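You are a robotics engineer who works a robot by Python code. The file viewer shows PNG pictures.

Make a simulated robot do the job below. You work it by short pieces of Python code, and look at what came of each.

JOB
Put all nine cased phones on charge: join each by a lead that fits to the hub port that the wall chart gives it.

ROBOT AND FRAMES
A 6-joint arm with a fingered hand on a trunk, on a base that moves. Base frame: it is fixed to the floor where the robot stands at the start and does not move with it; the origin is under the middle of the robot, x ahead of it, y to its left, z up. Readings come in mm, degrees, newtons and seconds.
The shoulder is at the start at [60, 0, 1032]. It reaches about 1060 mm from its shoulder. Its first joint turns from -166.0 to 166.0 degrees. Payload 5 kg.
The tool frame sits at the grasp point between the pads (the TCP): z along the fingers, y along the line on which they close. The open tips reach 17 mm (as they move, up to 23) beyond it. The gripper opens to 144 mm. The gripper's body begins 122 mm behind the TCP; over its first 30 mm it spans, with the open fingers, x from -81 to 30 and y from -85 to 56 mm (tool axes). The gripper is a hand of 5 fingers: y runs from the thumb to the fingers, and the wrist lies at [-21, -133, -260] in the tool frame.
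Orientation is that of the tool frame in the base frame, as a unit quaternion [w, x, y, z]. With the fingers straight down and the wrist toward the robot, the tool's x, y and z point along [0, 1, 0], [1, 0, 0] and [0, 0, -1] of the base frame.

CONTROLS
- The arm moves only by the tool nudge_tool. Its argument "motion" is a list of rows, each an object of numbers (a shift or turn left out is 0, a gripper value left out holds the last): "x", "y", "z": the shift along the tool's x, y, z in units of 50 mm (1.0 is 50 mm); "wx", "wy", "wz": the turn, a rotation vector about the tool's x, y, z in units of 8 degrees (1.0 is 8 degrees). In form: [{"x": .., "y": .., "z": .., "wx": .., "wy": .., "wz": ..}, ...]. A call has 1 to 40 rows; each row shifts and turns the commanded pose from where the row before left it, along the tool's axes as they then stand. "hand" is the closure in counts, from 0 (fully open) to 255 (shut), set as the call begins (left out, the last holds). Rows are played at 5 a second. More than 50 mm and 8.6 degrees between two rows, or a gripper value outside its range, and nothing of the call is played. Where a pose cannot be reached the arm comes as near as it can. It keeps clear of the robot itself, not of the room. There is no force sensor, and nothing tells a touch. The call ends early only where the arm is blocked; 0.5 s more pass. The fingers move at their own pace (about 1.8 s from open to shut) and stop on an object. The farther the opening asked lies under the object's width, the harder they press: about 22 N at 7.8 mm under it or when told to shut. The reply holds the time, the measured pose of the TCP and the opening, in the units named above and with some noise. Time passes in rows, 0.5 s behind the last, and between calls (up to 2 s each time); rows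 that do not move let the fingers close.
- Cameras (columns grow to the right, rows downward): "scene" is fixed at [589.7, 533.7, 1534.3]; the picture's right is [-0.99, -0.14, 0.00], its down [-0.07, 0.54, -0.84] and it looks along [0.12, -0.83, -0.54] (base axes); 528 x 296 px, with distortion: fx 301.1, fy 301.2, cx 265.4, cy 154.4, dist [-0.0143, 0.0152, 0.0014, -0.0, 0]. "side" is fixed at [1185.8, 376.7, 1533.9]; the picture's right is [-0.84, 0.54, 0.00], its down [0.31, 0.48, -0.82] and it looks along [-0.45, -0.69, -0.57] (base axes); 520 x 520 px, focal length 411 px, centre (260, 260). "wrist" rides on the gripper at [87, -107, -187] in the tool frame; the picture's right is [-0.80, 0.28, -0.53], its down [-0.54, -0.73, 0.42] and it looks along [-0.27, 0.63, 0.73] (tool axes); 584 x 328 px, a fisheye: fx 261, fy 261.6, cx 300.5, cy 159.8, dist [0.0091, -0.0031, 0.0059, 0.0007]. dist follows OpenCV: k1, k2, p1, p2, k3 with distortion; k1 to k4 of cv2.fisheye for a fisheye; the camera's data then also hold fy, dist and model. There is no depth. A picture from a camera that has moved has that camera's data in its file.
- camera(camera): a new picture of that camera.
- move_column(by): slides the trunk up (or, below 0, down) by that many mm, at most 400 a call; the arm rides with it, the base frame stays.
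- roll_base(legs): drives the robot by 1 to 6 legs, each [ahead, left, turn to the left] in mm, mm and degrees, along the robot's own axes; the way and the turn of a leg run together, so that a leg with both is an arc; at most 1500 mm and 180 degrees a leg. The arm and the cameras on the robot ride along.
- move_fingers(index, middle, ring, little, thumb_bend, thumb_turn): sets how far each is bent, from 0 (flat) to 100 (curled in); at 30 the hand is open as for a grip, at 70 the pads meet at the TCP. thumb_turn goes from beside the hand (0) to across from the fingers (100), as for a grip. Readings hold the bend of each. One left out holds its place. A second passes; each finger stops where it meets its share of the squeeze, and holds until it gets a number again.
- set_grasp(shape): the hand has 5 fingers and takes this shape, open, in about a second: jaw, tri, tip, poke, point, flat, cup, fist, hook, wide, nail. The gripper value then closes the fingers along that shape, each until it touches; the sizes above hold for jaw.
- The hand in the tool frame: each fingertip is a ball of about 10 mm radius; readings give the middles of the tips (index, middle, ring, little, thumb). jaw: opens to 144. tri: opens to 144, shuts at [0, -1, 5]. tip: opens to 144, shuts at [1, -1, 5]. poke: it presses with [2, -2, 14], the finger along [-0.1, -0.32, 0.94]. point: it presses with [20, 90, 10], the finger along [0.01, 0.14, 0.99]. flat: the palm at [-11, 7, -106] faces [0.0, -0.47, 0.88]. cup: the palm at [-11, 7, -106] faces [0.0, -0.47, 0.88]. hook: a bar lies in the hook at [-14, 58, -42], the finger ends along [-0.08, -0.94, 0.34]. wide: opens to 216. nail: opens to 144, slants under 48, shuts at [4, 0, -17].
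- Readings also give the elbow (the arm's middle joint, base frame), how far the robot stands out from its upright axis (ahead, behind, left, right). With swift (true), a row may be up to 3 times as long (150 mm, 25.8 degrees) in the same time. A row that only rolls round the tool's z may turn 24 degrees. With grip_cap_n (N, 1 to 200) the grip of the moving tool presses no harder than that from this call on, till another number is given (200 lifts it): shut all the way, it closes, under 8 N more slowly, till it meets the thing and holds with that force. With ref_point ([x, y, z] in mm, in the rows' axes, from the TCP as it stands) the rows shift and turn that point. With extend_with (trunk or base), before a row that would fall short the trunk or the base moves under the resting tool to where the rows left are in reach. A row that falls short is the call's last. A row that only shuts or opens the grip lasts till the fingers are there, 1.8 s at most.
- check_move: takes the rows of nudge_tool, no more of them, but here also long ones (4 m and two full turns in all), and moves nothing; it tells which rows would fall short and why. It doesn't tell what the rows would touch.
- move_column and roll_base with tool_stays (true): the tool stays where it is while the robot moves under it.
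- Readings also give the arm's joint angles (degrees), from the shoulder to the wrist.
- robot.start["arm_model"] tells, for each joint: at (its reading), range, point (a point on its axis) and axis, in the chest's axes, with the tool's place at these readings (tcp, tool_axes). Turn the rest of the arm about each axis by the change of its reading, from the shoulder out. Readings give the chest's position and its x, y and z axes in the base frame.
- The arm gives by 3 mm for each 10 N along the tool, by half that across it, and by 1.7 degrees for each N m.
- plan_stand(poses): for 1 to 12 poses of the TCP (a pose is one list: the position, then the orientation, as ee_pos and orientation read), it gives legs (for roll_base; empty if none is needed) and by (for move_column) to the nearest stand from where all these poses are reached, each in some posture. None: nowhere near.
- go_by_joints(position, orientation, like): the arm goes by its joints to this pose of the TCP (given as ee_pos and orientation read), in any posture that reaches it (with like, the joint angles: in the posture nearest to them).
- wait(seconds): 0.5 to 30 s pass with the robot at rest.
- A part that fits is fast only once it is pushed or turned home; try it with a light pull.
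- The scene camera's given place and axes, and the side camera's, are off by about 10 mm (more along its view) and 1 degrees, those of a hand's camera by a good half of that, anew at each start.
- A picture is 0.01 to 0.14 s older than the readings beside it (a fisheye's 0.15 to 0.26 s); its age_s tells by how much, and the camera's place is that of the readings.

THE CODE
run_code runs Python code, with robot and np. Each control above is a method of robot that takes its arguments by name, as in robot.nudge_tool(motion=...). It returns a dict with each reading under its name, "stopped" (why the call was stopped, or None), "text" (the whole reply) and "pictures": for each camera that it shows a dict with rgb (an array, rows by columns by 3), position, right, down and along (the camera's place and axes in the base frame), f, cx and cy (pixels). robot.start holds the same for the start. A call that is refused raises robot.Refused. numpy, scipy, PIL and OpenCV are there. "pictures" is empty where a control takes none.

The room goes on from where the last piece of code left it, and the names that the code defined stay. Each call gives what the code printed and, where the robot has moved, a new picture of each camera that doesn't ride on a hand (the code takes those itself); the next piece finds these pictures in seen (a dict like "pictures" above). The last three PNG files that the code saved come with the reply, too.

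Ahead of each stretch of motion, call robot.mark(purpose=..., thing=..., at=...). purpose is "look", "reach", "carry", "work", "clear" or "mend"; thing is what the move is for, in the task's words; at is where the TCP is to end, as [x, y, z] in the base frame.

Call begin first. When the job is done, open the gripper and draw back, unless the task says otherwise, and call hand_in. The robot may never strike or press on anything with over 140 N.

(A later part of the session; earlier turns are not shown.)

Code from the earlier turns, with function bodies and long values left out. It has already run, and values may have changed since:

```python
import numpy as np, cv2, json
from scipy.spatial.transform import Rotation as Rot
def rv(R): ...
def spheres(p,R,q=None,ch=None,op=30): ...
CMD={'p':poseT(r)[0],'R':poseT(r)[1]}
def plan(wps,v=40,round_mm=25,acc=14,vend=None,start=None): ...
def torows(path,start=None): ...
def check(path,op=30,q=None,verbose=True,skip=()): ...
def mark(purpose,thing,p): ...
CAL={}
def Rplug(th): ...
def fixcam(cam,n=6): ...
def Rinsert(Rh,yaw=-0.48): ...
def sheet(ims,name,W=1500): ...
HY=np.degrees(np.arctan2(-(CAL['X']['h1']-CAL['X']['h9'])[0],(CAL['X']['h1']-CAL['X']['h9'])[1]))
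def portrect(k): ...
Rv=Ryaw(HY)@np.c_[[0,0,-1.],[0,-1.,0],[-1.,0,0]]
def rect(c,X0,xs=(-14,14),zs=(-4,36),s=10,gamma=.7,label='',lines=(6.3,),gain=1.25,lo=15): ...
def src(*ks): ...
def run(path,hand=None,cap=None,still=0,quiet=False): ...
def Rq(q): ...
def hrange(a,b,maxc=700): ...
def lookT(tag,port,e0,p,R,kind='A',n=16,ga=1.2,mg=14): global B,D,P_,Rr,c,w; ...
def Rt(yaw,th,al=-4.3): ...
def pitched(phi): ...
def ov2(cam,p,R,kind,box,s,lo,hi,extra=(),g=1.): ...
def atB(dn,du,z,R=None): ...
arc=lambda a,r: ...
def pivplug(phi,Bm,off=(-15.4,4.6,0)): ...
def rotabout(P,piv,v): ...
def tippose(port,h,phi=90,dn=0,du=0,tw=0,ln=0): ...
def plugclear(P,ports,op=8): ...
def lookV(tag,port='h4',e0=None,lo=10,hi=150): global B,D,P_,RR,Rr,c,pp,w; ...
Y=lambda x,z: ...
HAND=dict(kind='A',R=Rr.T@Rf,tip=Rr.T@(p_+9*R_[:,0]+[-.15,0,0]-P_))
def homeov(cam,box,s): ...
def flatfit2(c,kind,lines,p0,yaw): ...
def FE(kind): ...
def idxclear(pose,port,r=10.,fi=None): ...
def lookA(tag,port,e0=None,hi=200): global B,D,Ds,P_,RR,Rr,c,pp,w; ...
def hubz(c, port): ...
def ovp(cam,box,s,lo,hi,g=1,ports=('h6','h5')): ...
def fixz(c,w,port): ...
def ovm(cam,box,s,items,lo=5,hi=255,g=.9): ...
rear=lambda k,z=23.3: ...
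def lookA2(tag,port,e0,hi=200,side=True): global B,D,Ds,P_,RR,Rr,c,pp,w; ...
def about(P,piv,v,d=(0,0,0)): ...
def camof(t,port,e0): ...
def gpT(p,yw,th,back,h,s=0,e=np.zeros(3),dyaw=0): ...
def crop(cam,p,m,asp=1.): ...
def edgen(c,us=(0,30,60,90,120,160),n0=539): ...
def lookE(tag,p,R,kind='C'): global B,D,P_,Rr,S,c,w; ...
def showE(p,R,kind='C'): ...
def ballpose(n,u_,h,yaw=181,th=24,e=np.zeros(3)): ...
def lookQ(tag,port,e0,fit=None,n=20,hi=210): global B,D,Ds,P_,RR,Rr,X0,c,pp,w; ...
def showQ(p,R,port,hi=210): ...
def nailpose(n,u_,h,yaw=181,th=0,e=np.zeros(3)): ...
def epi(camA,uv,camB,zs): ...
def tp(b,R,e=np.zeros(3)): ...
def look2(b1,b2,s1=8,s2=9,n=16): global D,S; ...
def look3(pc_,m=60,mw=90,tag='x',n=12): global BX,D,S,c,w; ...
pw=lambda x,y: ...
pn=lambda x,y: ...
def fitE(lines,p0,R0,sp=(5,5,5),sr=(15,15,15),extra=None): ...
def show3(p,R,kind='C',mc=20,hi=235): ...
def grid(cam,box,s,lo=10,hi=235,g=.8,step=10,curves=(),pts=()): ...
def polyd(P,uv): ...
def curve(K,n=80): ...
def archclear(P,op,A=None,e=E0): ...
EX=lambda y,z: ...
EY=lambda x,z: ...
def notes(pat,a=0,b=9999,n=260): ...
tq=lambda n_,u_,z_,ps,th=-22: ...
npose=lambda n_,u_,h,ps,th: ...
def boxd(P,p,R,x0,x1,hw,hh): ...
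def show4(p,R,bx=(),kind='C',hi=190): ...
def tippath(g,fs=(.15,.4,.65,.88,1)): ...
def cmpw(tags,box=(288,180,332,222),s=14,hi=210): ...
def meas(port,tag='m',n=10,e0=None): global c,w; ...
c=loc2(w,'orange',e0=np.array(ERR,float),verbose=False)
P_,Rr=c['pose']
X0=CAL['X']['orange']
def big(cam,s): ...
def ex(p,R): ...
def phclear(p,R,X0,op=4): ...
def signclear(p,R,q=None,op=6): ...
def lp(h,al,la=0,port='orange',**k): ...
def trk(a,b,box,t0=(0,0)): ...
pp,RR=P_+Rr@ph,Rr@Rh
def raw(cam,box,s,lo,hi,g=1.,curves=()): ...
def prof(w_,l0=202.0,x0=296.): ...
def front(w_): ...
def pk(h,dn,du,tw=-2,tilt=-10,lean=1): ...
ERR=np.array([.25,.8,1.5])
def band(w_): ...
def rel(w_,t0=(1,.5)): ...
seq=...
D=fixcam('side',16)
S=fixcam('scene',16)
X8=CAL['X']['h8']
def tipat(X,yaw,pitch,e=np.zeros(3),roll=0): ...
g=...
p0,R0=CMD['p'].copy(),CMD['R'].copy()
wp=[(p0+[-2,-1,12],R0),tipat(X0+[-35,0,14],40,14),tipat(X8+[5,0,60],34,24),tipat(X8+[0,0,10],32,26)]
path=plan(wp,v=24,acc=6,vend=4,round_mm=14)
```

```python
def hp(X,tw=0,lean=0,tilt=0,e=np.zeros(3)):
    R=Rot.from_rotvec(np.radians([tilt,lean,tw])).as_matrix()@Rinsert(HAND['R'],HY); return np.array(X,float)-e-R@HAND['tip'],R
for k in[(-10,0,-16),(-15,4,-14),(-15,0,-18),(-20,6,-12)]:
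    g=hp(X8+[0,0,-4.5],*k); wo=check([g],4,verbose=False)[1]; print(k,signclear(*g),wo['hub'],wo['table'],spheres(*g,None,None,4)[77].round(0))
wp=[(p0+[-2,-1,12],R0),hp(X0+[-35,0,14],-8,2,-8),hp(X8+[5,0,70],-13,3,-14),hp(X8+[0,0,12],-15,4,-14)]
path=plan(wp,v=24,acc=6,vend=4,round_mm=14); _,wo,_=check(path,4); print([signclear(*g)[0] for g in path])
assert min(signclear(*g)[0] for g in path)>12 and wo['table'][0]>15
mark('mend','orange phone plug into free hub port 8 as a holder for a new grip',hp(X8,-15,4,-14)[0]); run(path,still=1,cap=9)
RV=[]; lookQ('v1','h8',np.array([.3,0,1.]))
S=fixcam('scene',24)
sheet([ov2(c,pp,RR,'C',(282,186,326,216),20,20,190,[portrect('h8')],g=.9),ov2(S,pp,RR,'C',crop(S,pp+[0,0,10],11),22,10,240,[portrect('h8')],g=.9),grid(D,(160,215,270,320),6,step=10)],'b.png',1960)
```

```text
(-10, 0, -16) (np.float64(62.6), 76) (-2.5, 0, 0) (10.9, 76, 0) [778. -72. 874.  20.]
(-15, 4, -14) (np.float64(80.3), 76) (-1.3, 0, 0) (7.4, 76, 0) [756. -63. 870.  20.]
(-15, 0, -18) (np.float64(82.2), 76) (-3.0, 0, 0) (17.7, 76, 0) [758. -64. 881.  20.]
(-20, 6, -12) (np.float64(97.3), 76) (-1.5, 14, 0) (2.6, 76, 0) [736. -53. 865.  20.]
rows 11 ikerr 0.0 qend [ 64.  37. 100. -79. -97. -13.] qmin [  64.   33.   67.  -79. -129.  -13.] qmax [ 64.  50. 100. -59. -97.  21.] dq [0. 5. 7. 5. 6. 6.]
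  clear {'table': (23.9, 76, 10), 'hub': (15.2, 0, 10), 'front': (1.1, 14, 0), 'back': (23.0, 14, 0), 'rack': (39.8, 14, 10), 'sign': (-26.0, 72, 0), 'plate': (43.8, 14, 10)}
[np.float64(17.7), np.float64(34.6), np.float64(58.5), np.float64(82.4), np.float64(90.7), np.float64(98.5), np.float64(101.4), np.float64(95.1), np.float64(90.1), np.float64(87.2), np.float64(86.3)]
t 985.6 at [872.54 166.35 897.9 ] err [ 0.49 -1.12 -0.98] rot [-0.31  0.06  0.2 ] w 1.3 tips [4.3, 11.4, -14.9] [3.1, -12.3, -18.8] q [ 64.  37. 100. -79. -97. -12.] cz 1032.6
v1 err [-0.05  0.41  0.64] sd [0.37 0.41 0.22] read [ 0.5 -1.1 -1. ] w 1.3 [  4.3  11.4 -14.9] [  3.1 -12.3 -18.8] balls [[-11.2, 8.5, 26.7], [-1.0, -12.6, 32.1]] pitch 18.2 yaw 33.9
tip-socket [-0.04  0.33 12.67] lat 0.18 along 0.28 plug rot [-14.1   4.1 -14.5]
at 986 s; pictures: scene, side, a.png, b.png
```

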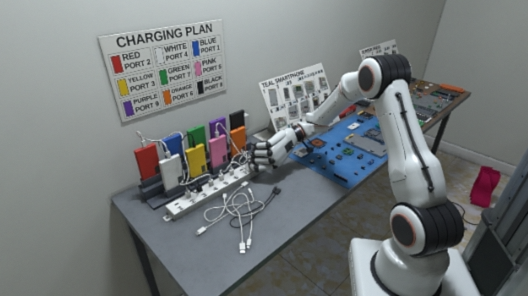

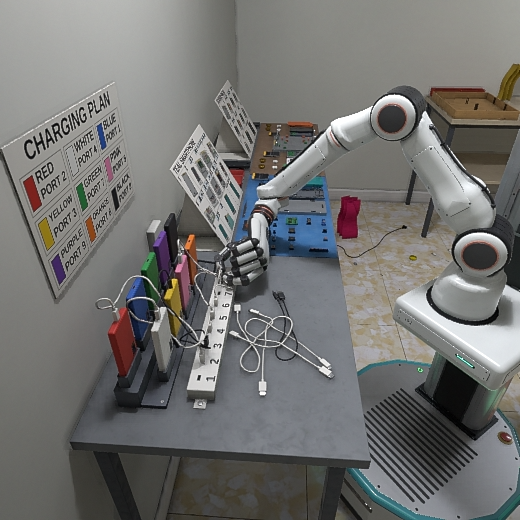

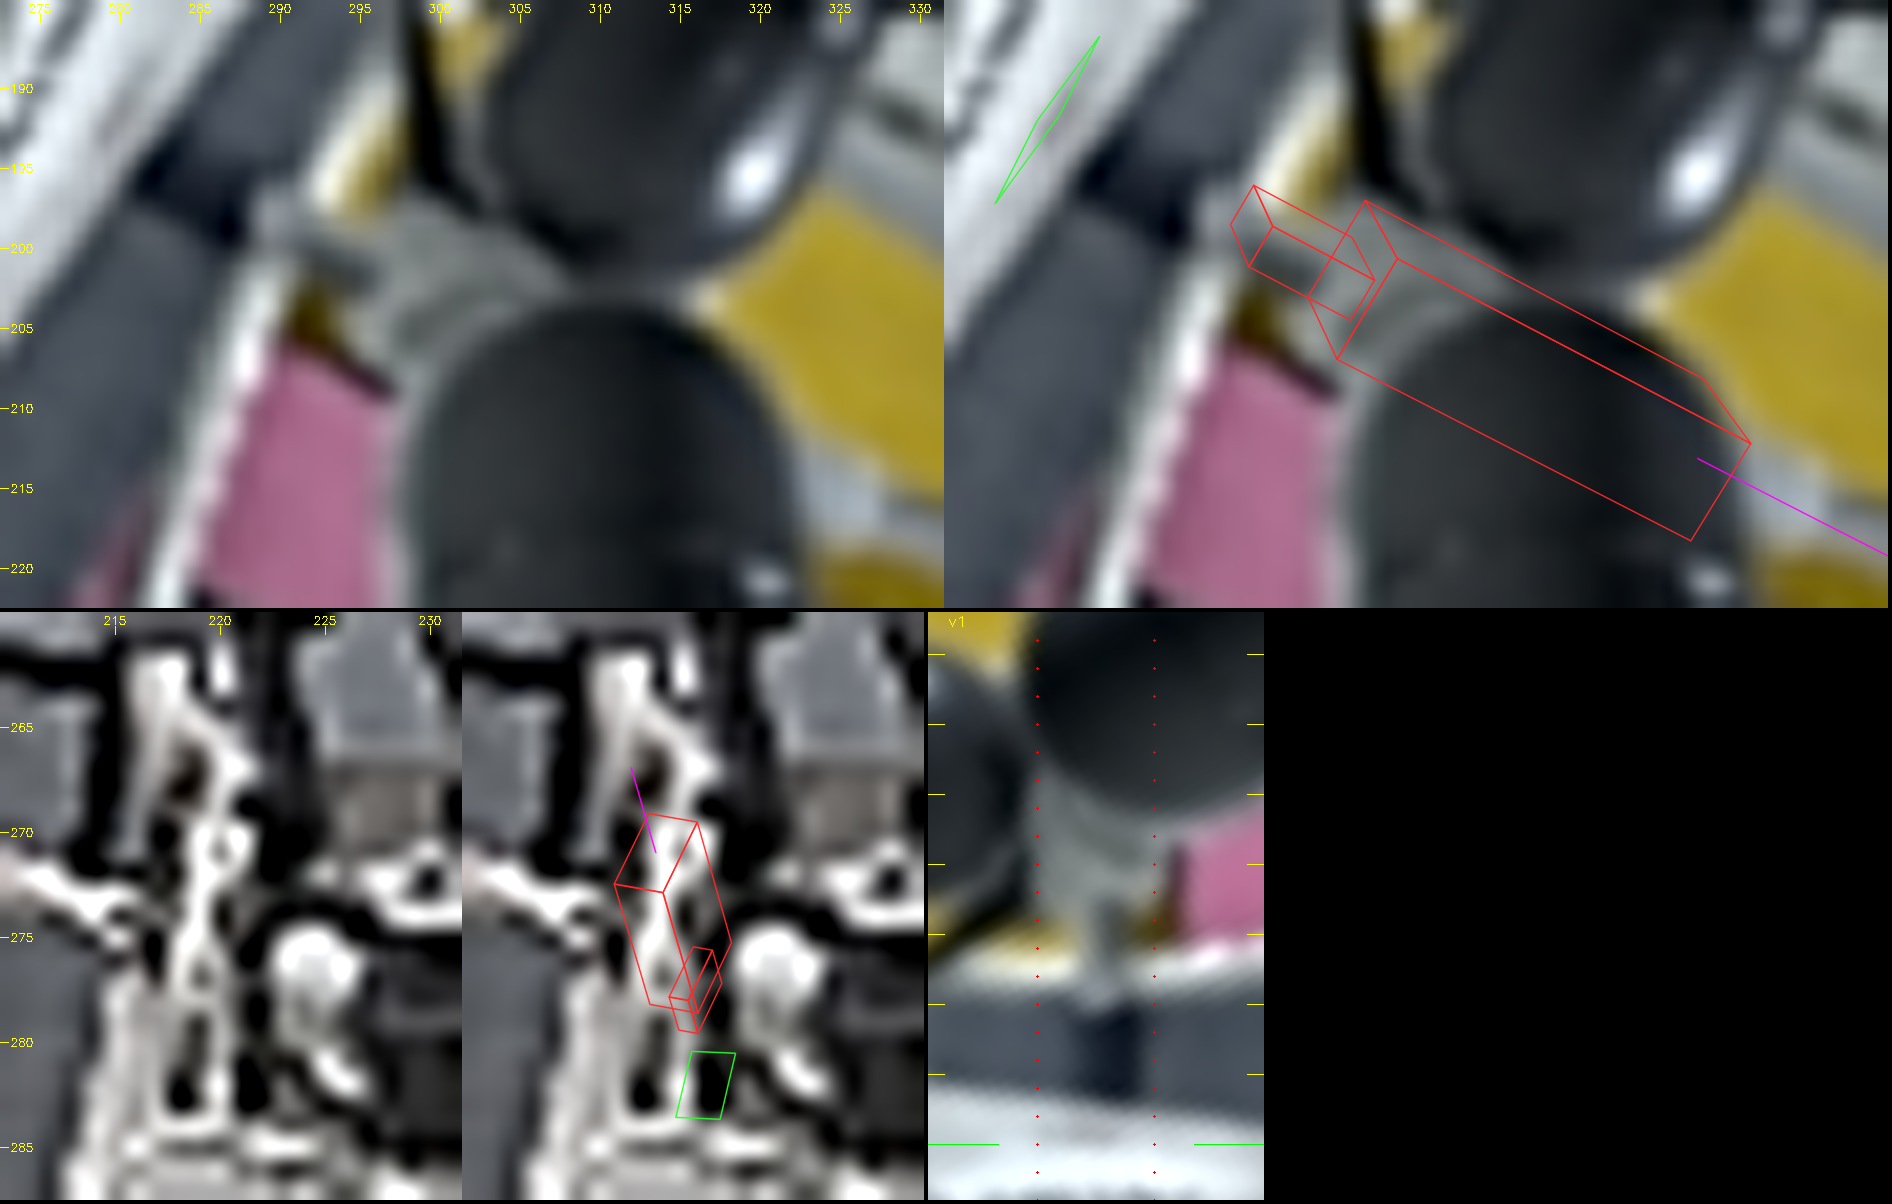

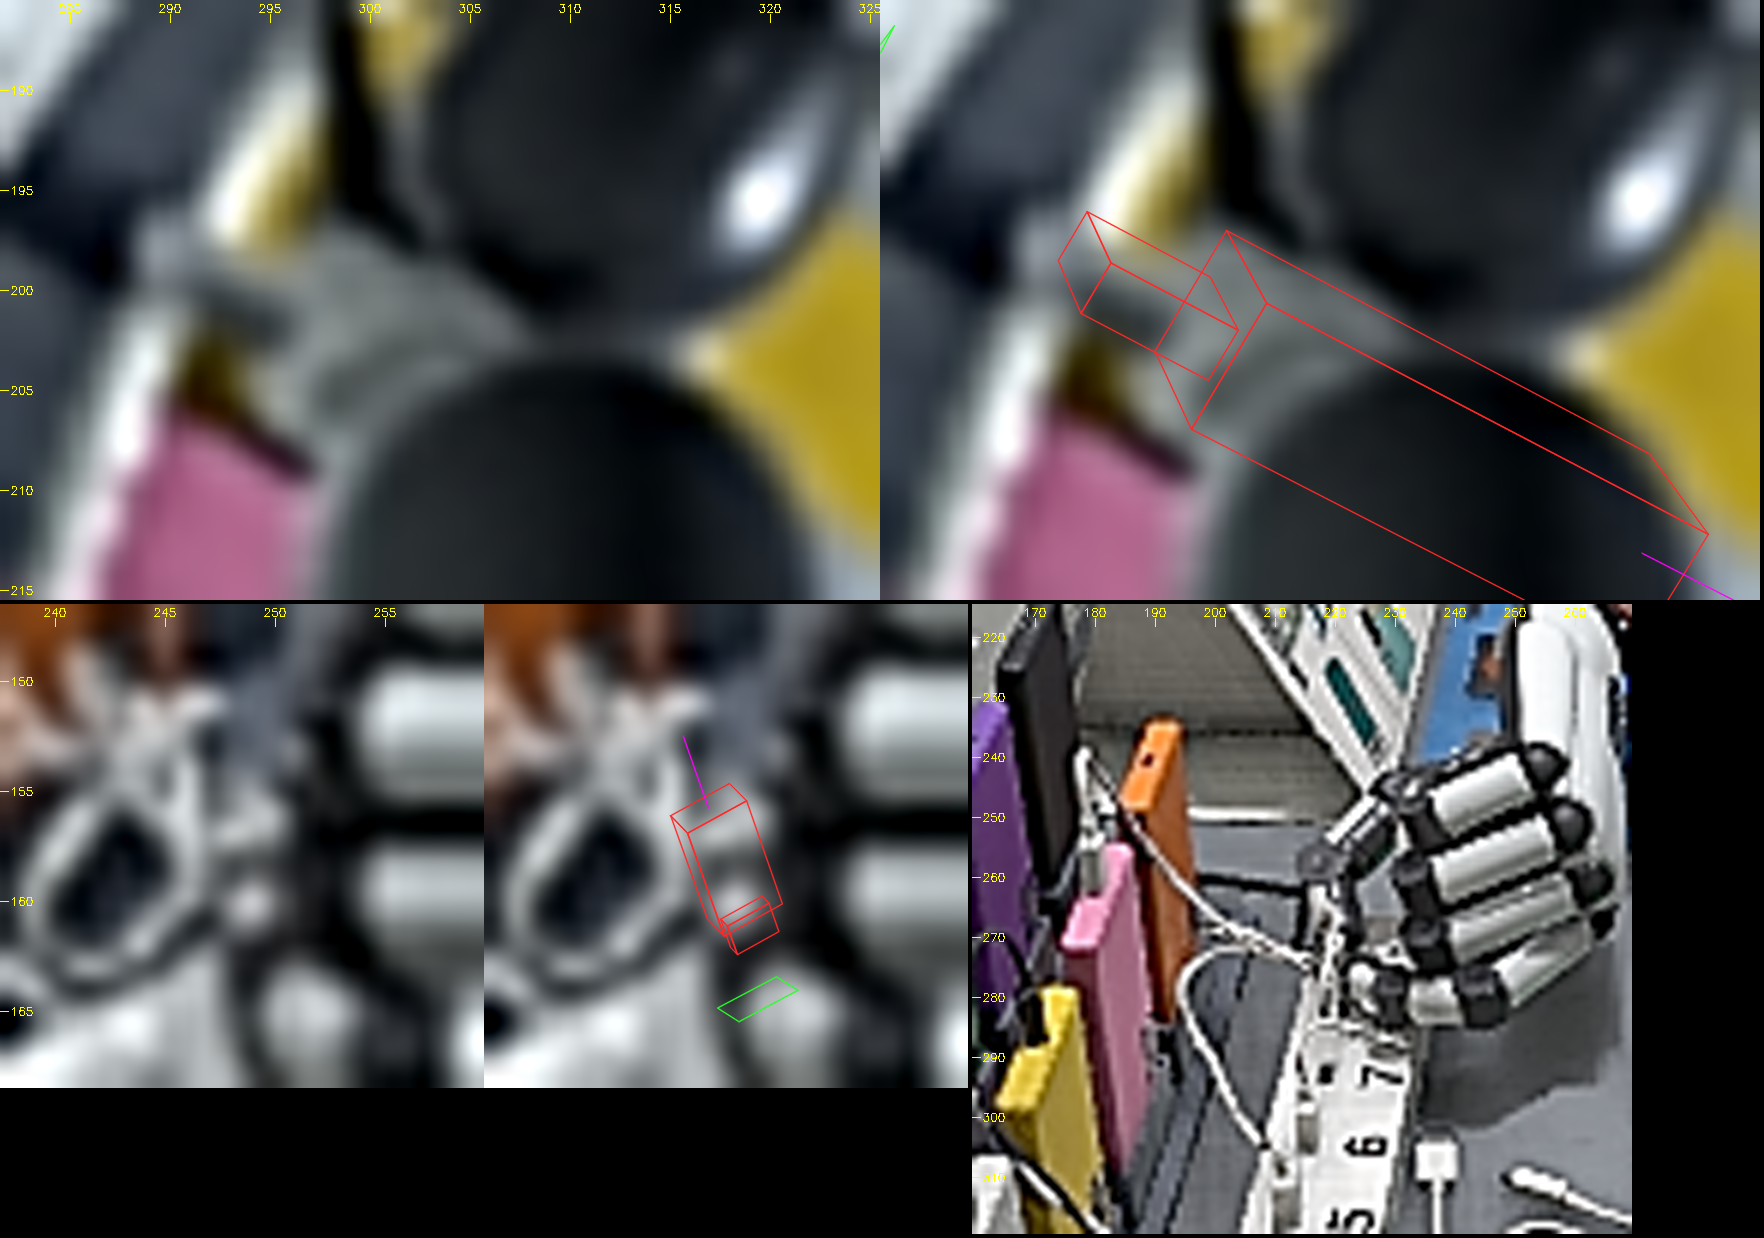

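```python
HAND['tip']=HAND['tip']+HAND['R'][:,0]*1.3-Rr.T@np.array([-.5,.3,0]); e8=np.array([0,.3,.8])
path=[hp(X8+[0,0,h],-14,3,-15,e8) for h in(8,4.5,1.5,-1,-3,-4.3)]; _,wo,_=check(path,4)
run(path,still=1,quiet=True); lookQ('v2','h8',e8)
S=fixcam('scene',24)
sheet([grid(c,(230,130,350,250),7,step=10),ov2(S,pp,RR,'C',crop(S,pp+[0,0,10],11),22,10,240,[portrect('h8')],g=.9),grid(D,(190,250,245,305),12,step=10)],'b.png',1960)
```

```text
rows 6 ikerr 0.0 qend [ 64.  39. 100. -80. -96. -15.] qmin [ 64.  37. 100. -80. -97. -15.] qmax [ 64.  39. 100. -80. -96. -14.] dq [0. 0. 0. 0. 0. 0.]
  clear {'table': (10.7, 76, 5), 'hub': (-1.0, 0, 5), 'front': (46.8, 14, 0), 'rack': (37.8, 14, 4), 'plate': (30.8, 14, 5)}
v2 err [-0.1  -0.04  3.  ] sd [0.73 0.69 0.69] read [ 0.3 -0.6  0.6] w 1.4 [  4.3  11.4 -14.9] [  2.  -13.  -18.4] balls [[-12.0, 8.5, 12.8], [-0.7, -12.4, 19.8]] pitch 18.0 yaw 34.6
tip-socket [-0.13 -0.36 -2.08] lat -0.04 along -0.38 plug rot [-15.1   3.1 -13.9]
at 987 s; pictures: scene, side, a.png, b.png
```

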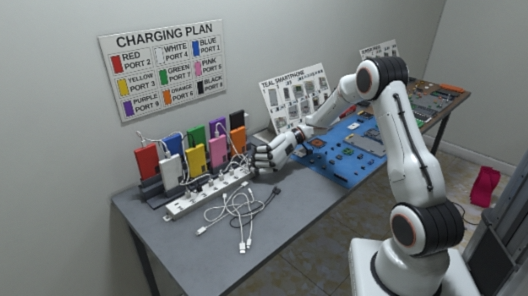

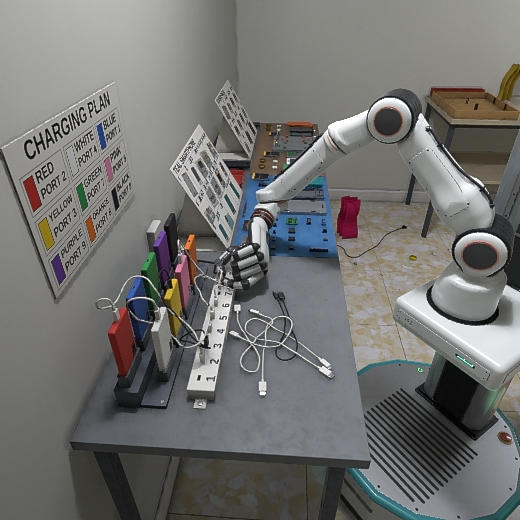

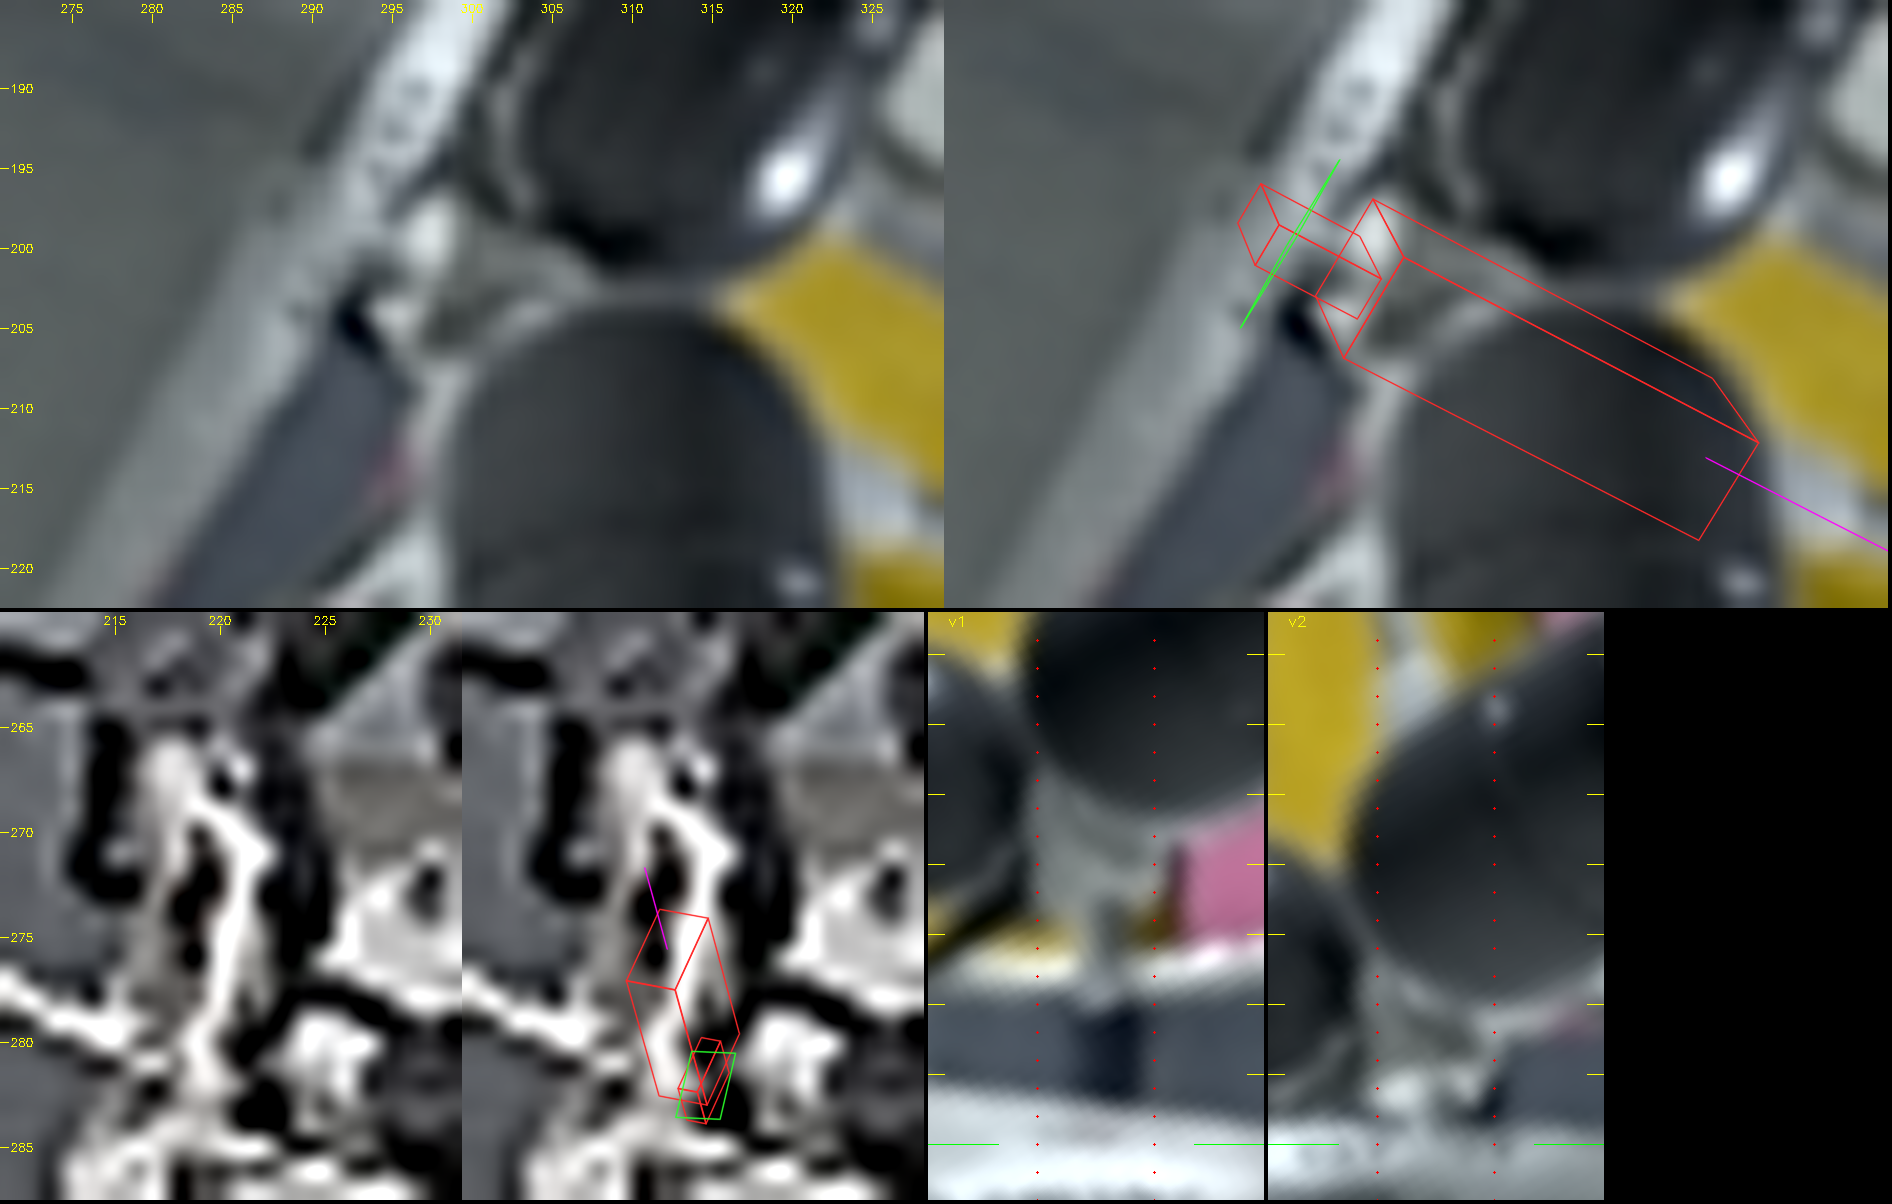

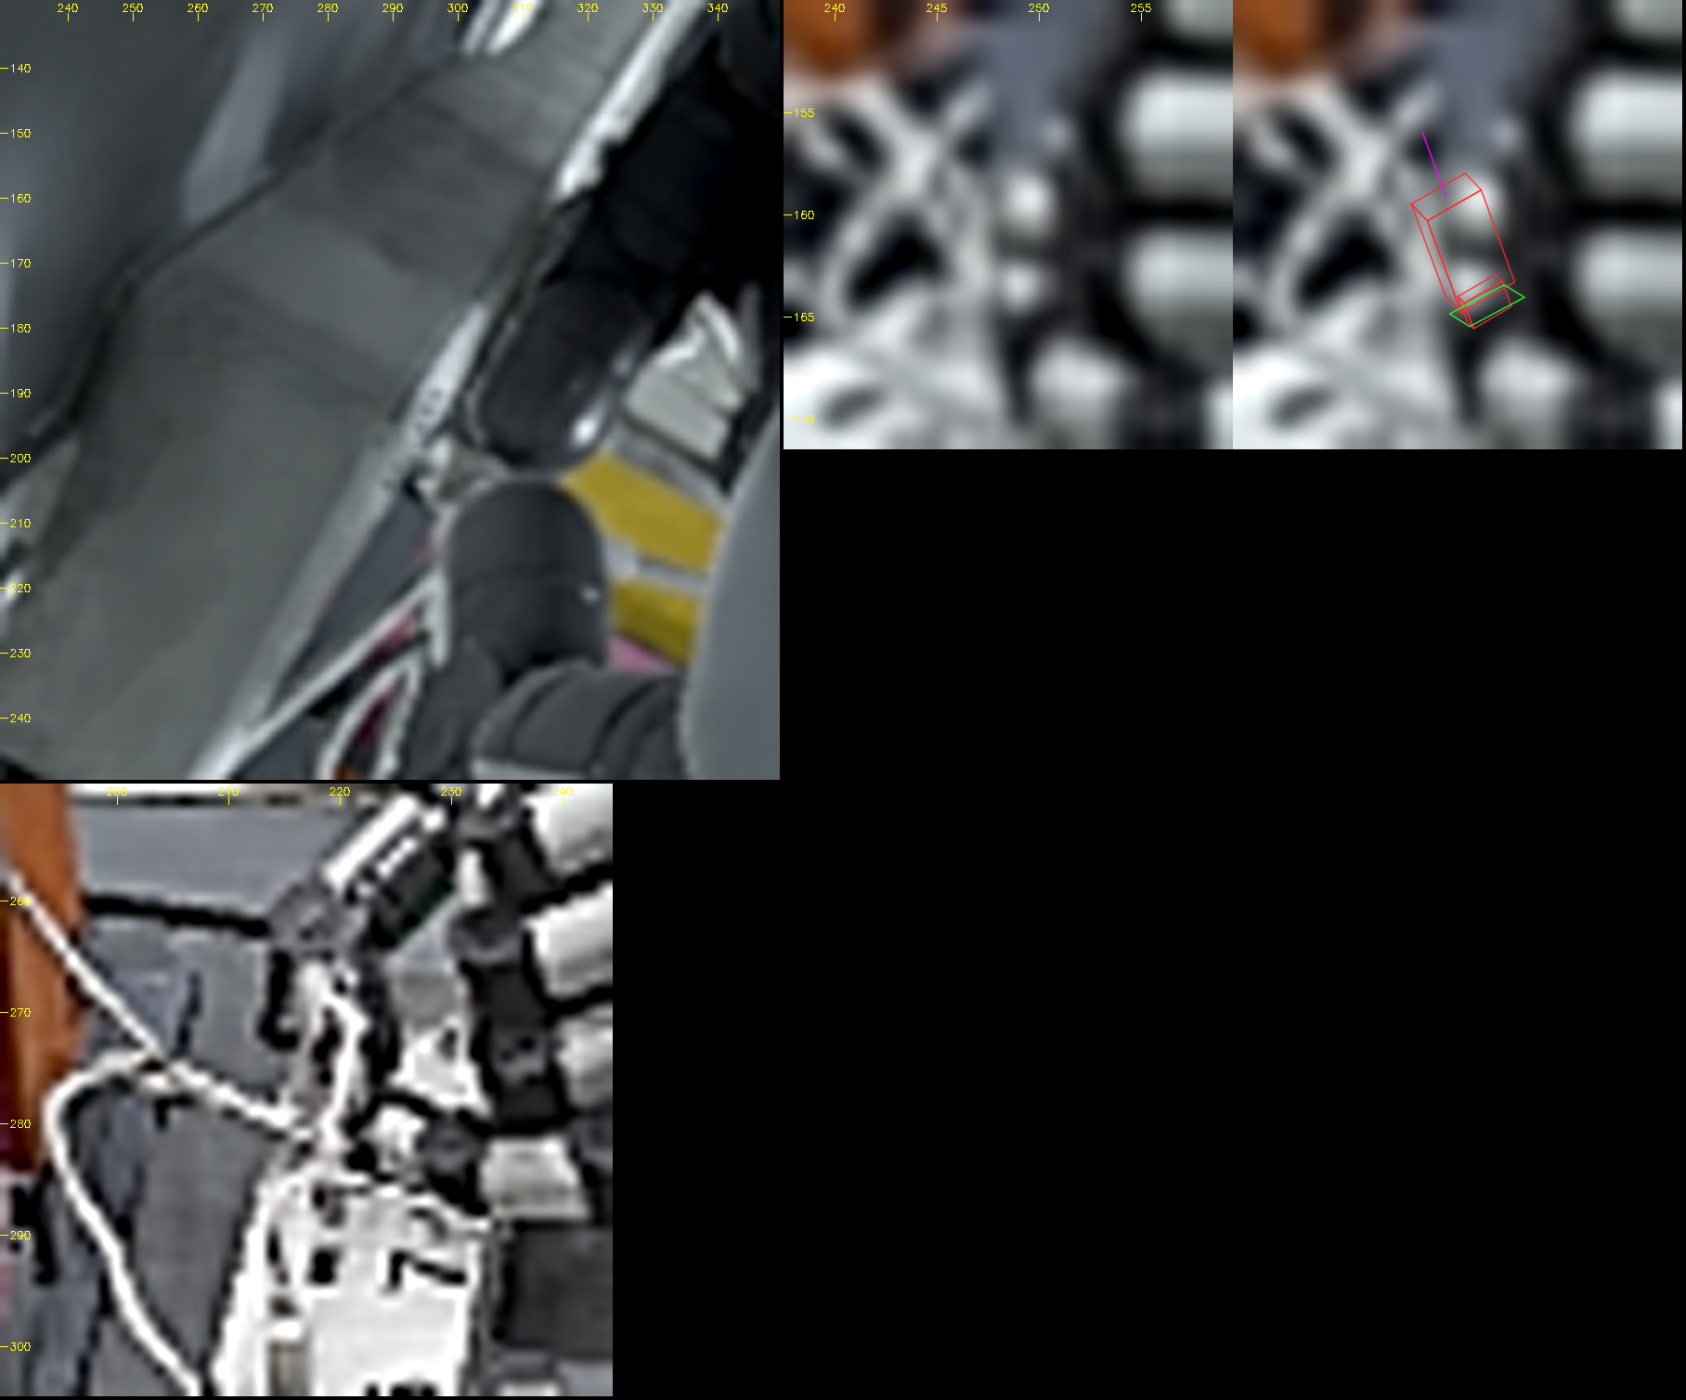

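```python
run([hp(X8+[0,0,-3.6],-14,3,-15,e8)],hand=245,cap=4,still=3,quiet=True); lookQ('v3','h8',e8+[0,0,1])
S=fixcam('scene',24)
sheet([grid(c,(270,170,340,235),12,step=10),ov2(S,pp,RR,'C',crop(S,pp+[0,0,10],11),22,10,240,[portrect('h8')],g=.9),grid(D,(190,250,245,305),12,step=10)],'b.png',1960)
```

```text
v3 err [ 0.86 -0.81  2.69] sd [0.73 0.69 0.69] read [ 1.6 -1.6 -0.4] w 5.9 [  4.7  12.7 -16.5] [  3.3 -15.6 -17.7] balls [[-13.1, 7.9, 13.1], [2.0, -15.3, 19.1]] pitch 18.0 yaw 34.6
tip-socket [ 0.85 -1.15 -1.69] lat -1.26 along -0.69 plug rot [-15.1   3.  -14. ]
at 989 s; pictures: scene, side, a.png, b.png
```

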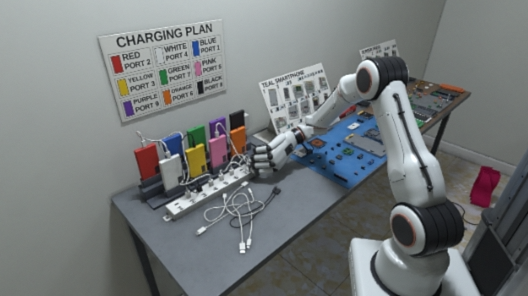

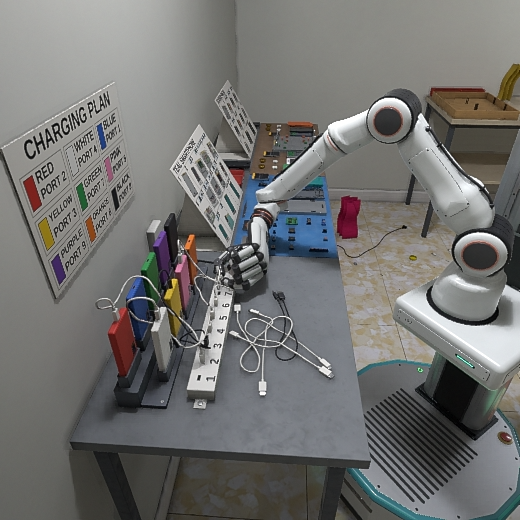

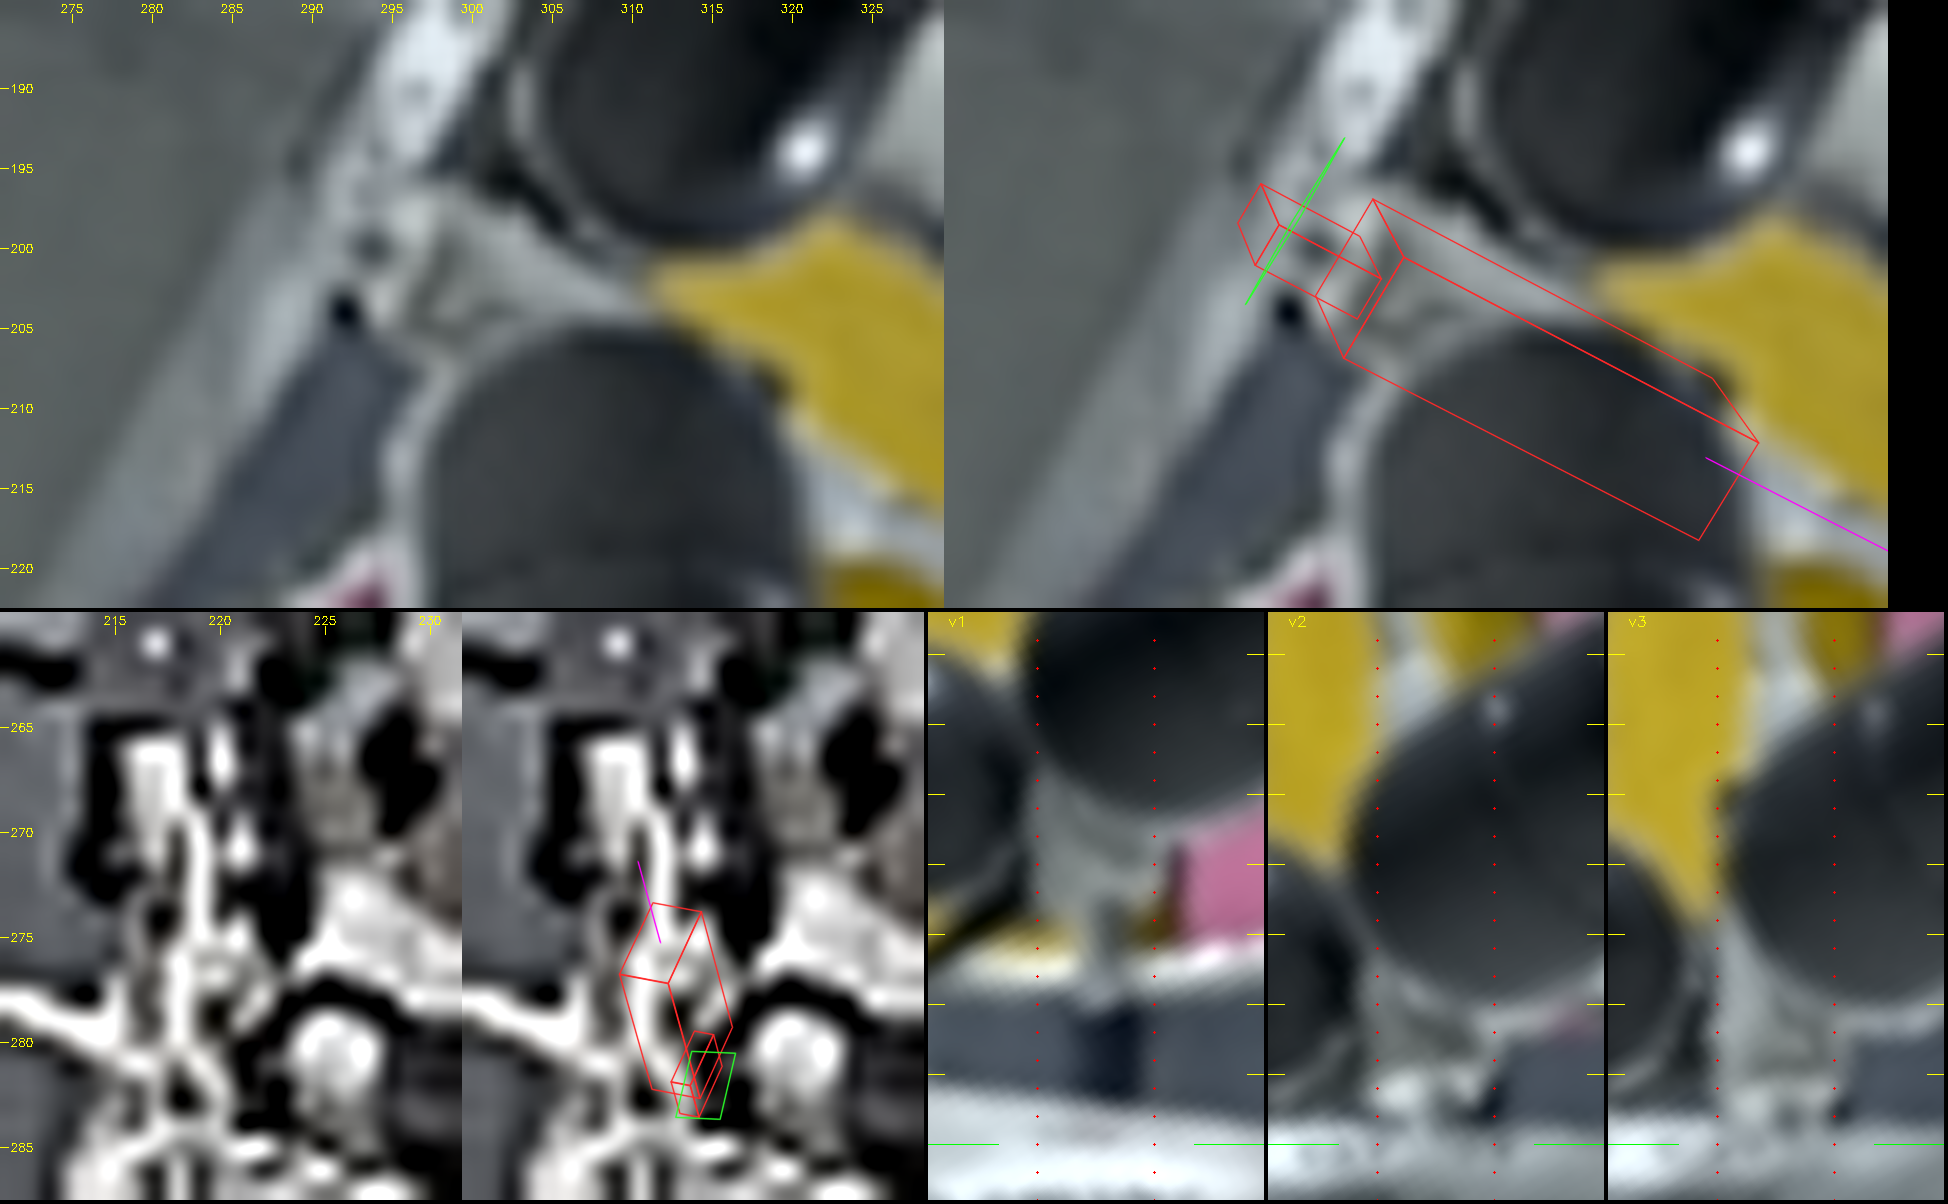

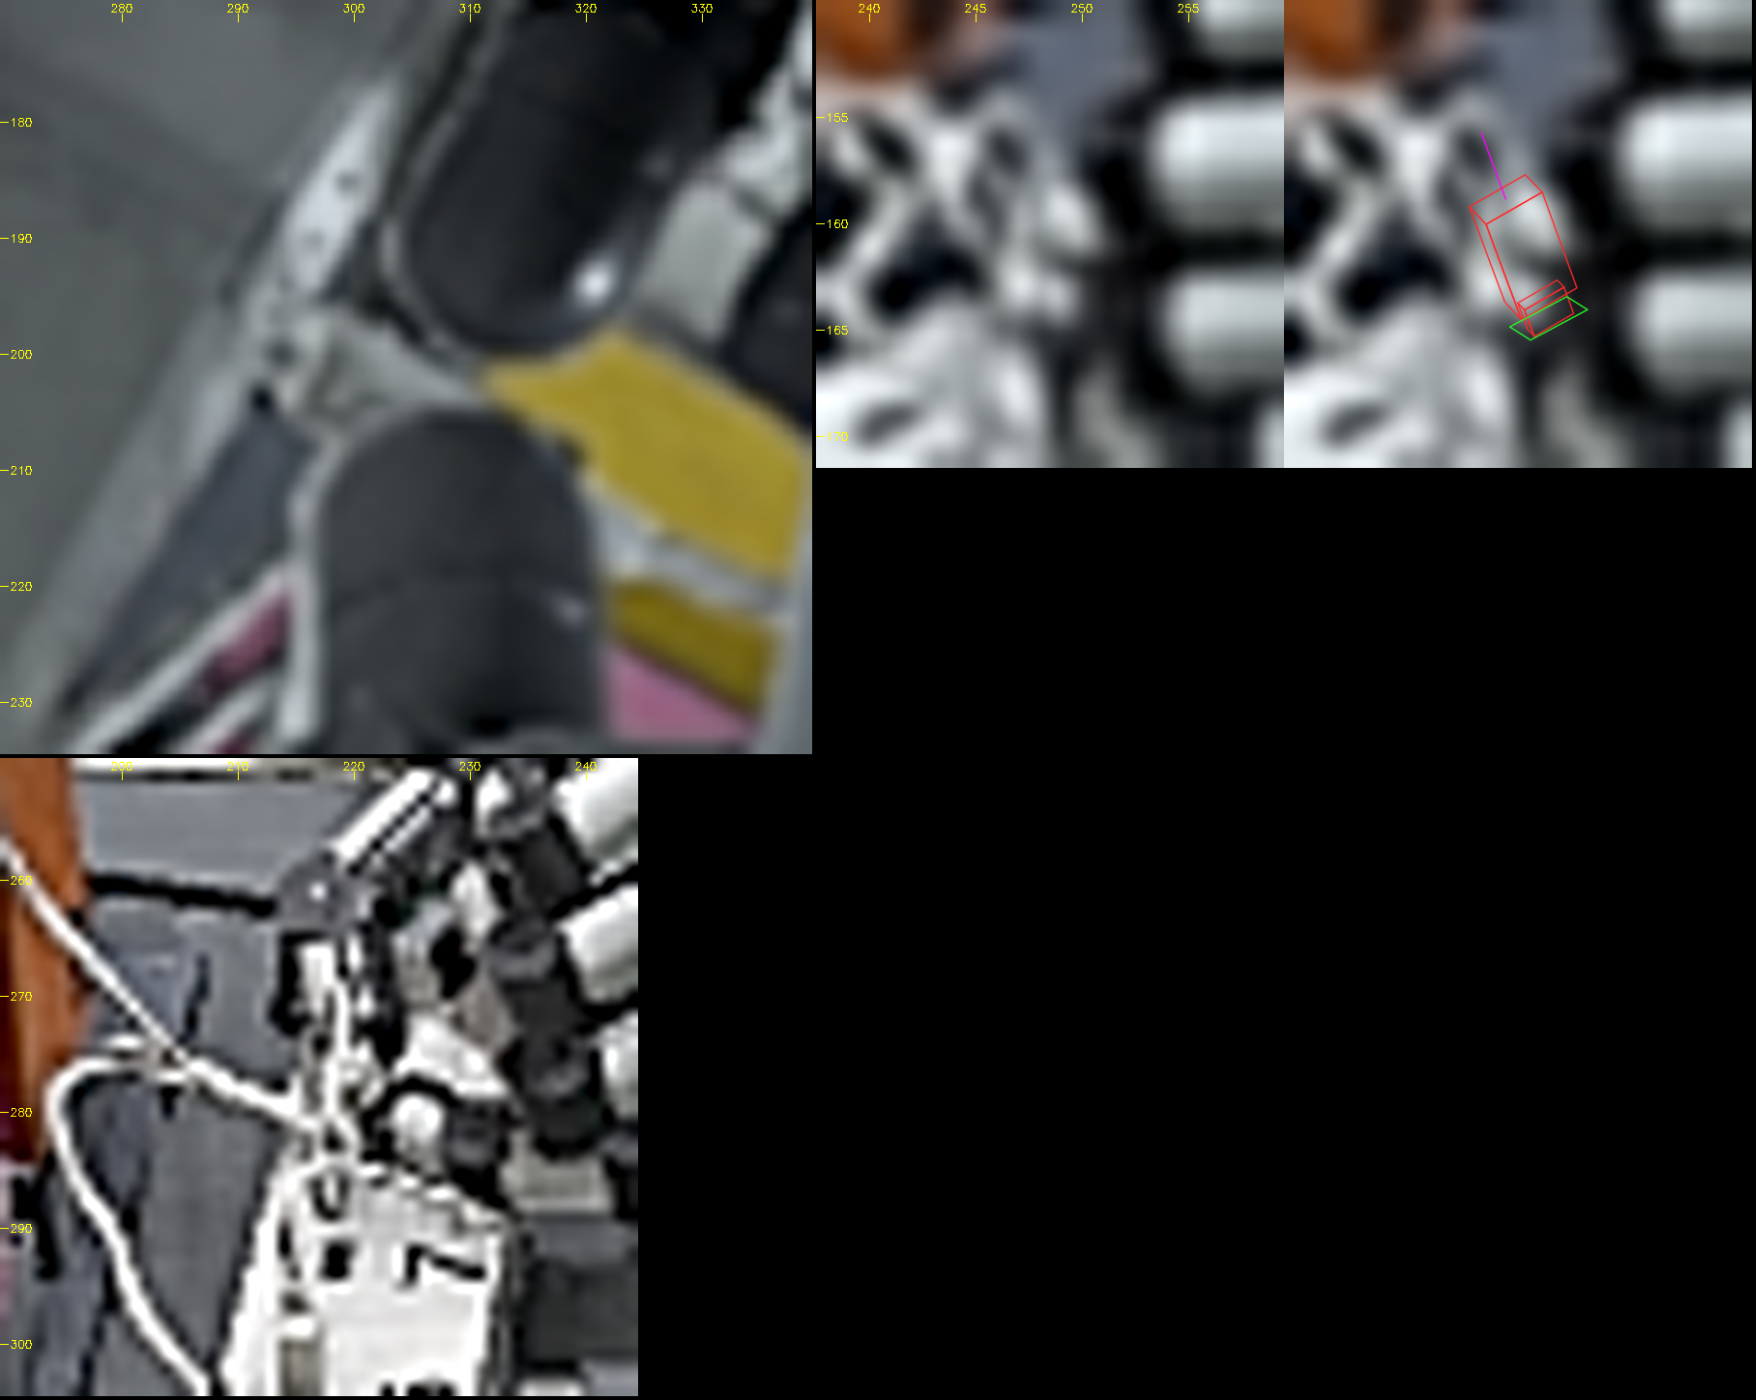

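```python
run([hp(X8+[0,0,-2.5],-14,3,-15,e8),hp(X8+[0,0,-1.5],-14,4,-15,e8)],hand=224,cap=4,still=2,quiet=True); lookQ('v4','h8',e8+[0,0,.5])
S=fixcam('scene',24)
sheet([grid(c,(270,170,340,235),12,step=10),ov2(S,pp,RR,'C',crop(S,pp+[0,0,10],11),22,10,240,[portrect('h8')],g=.9),grid(D,(190,250,245,305),12,step=10)],'b.png',1960)
```

```text
v4 err [-0.05  0.21  1.97] sd [0.73 0.69 0.67] read [-0.6 -0.5 -0.2] w 20.5 [  2.7  22.  -14.6] [  2.8 -19.8 -18.5] balls [[-17.1, 18.0, 14.7], [3.3, -18.0, 21.8]] pitch 18.8 yaw 34.7
tip-socket [-0.05 -0.15 -0.29] lat -0.02 along -0.16 plug rot [-15.2   4.  -13.8]
at 990 s; pictures: scene, side, a.png, b.png
```

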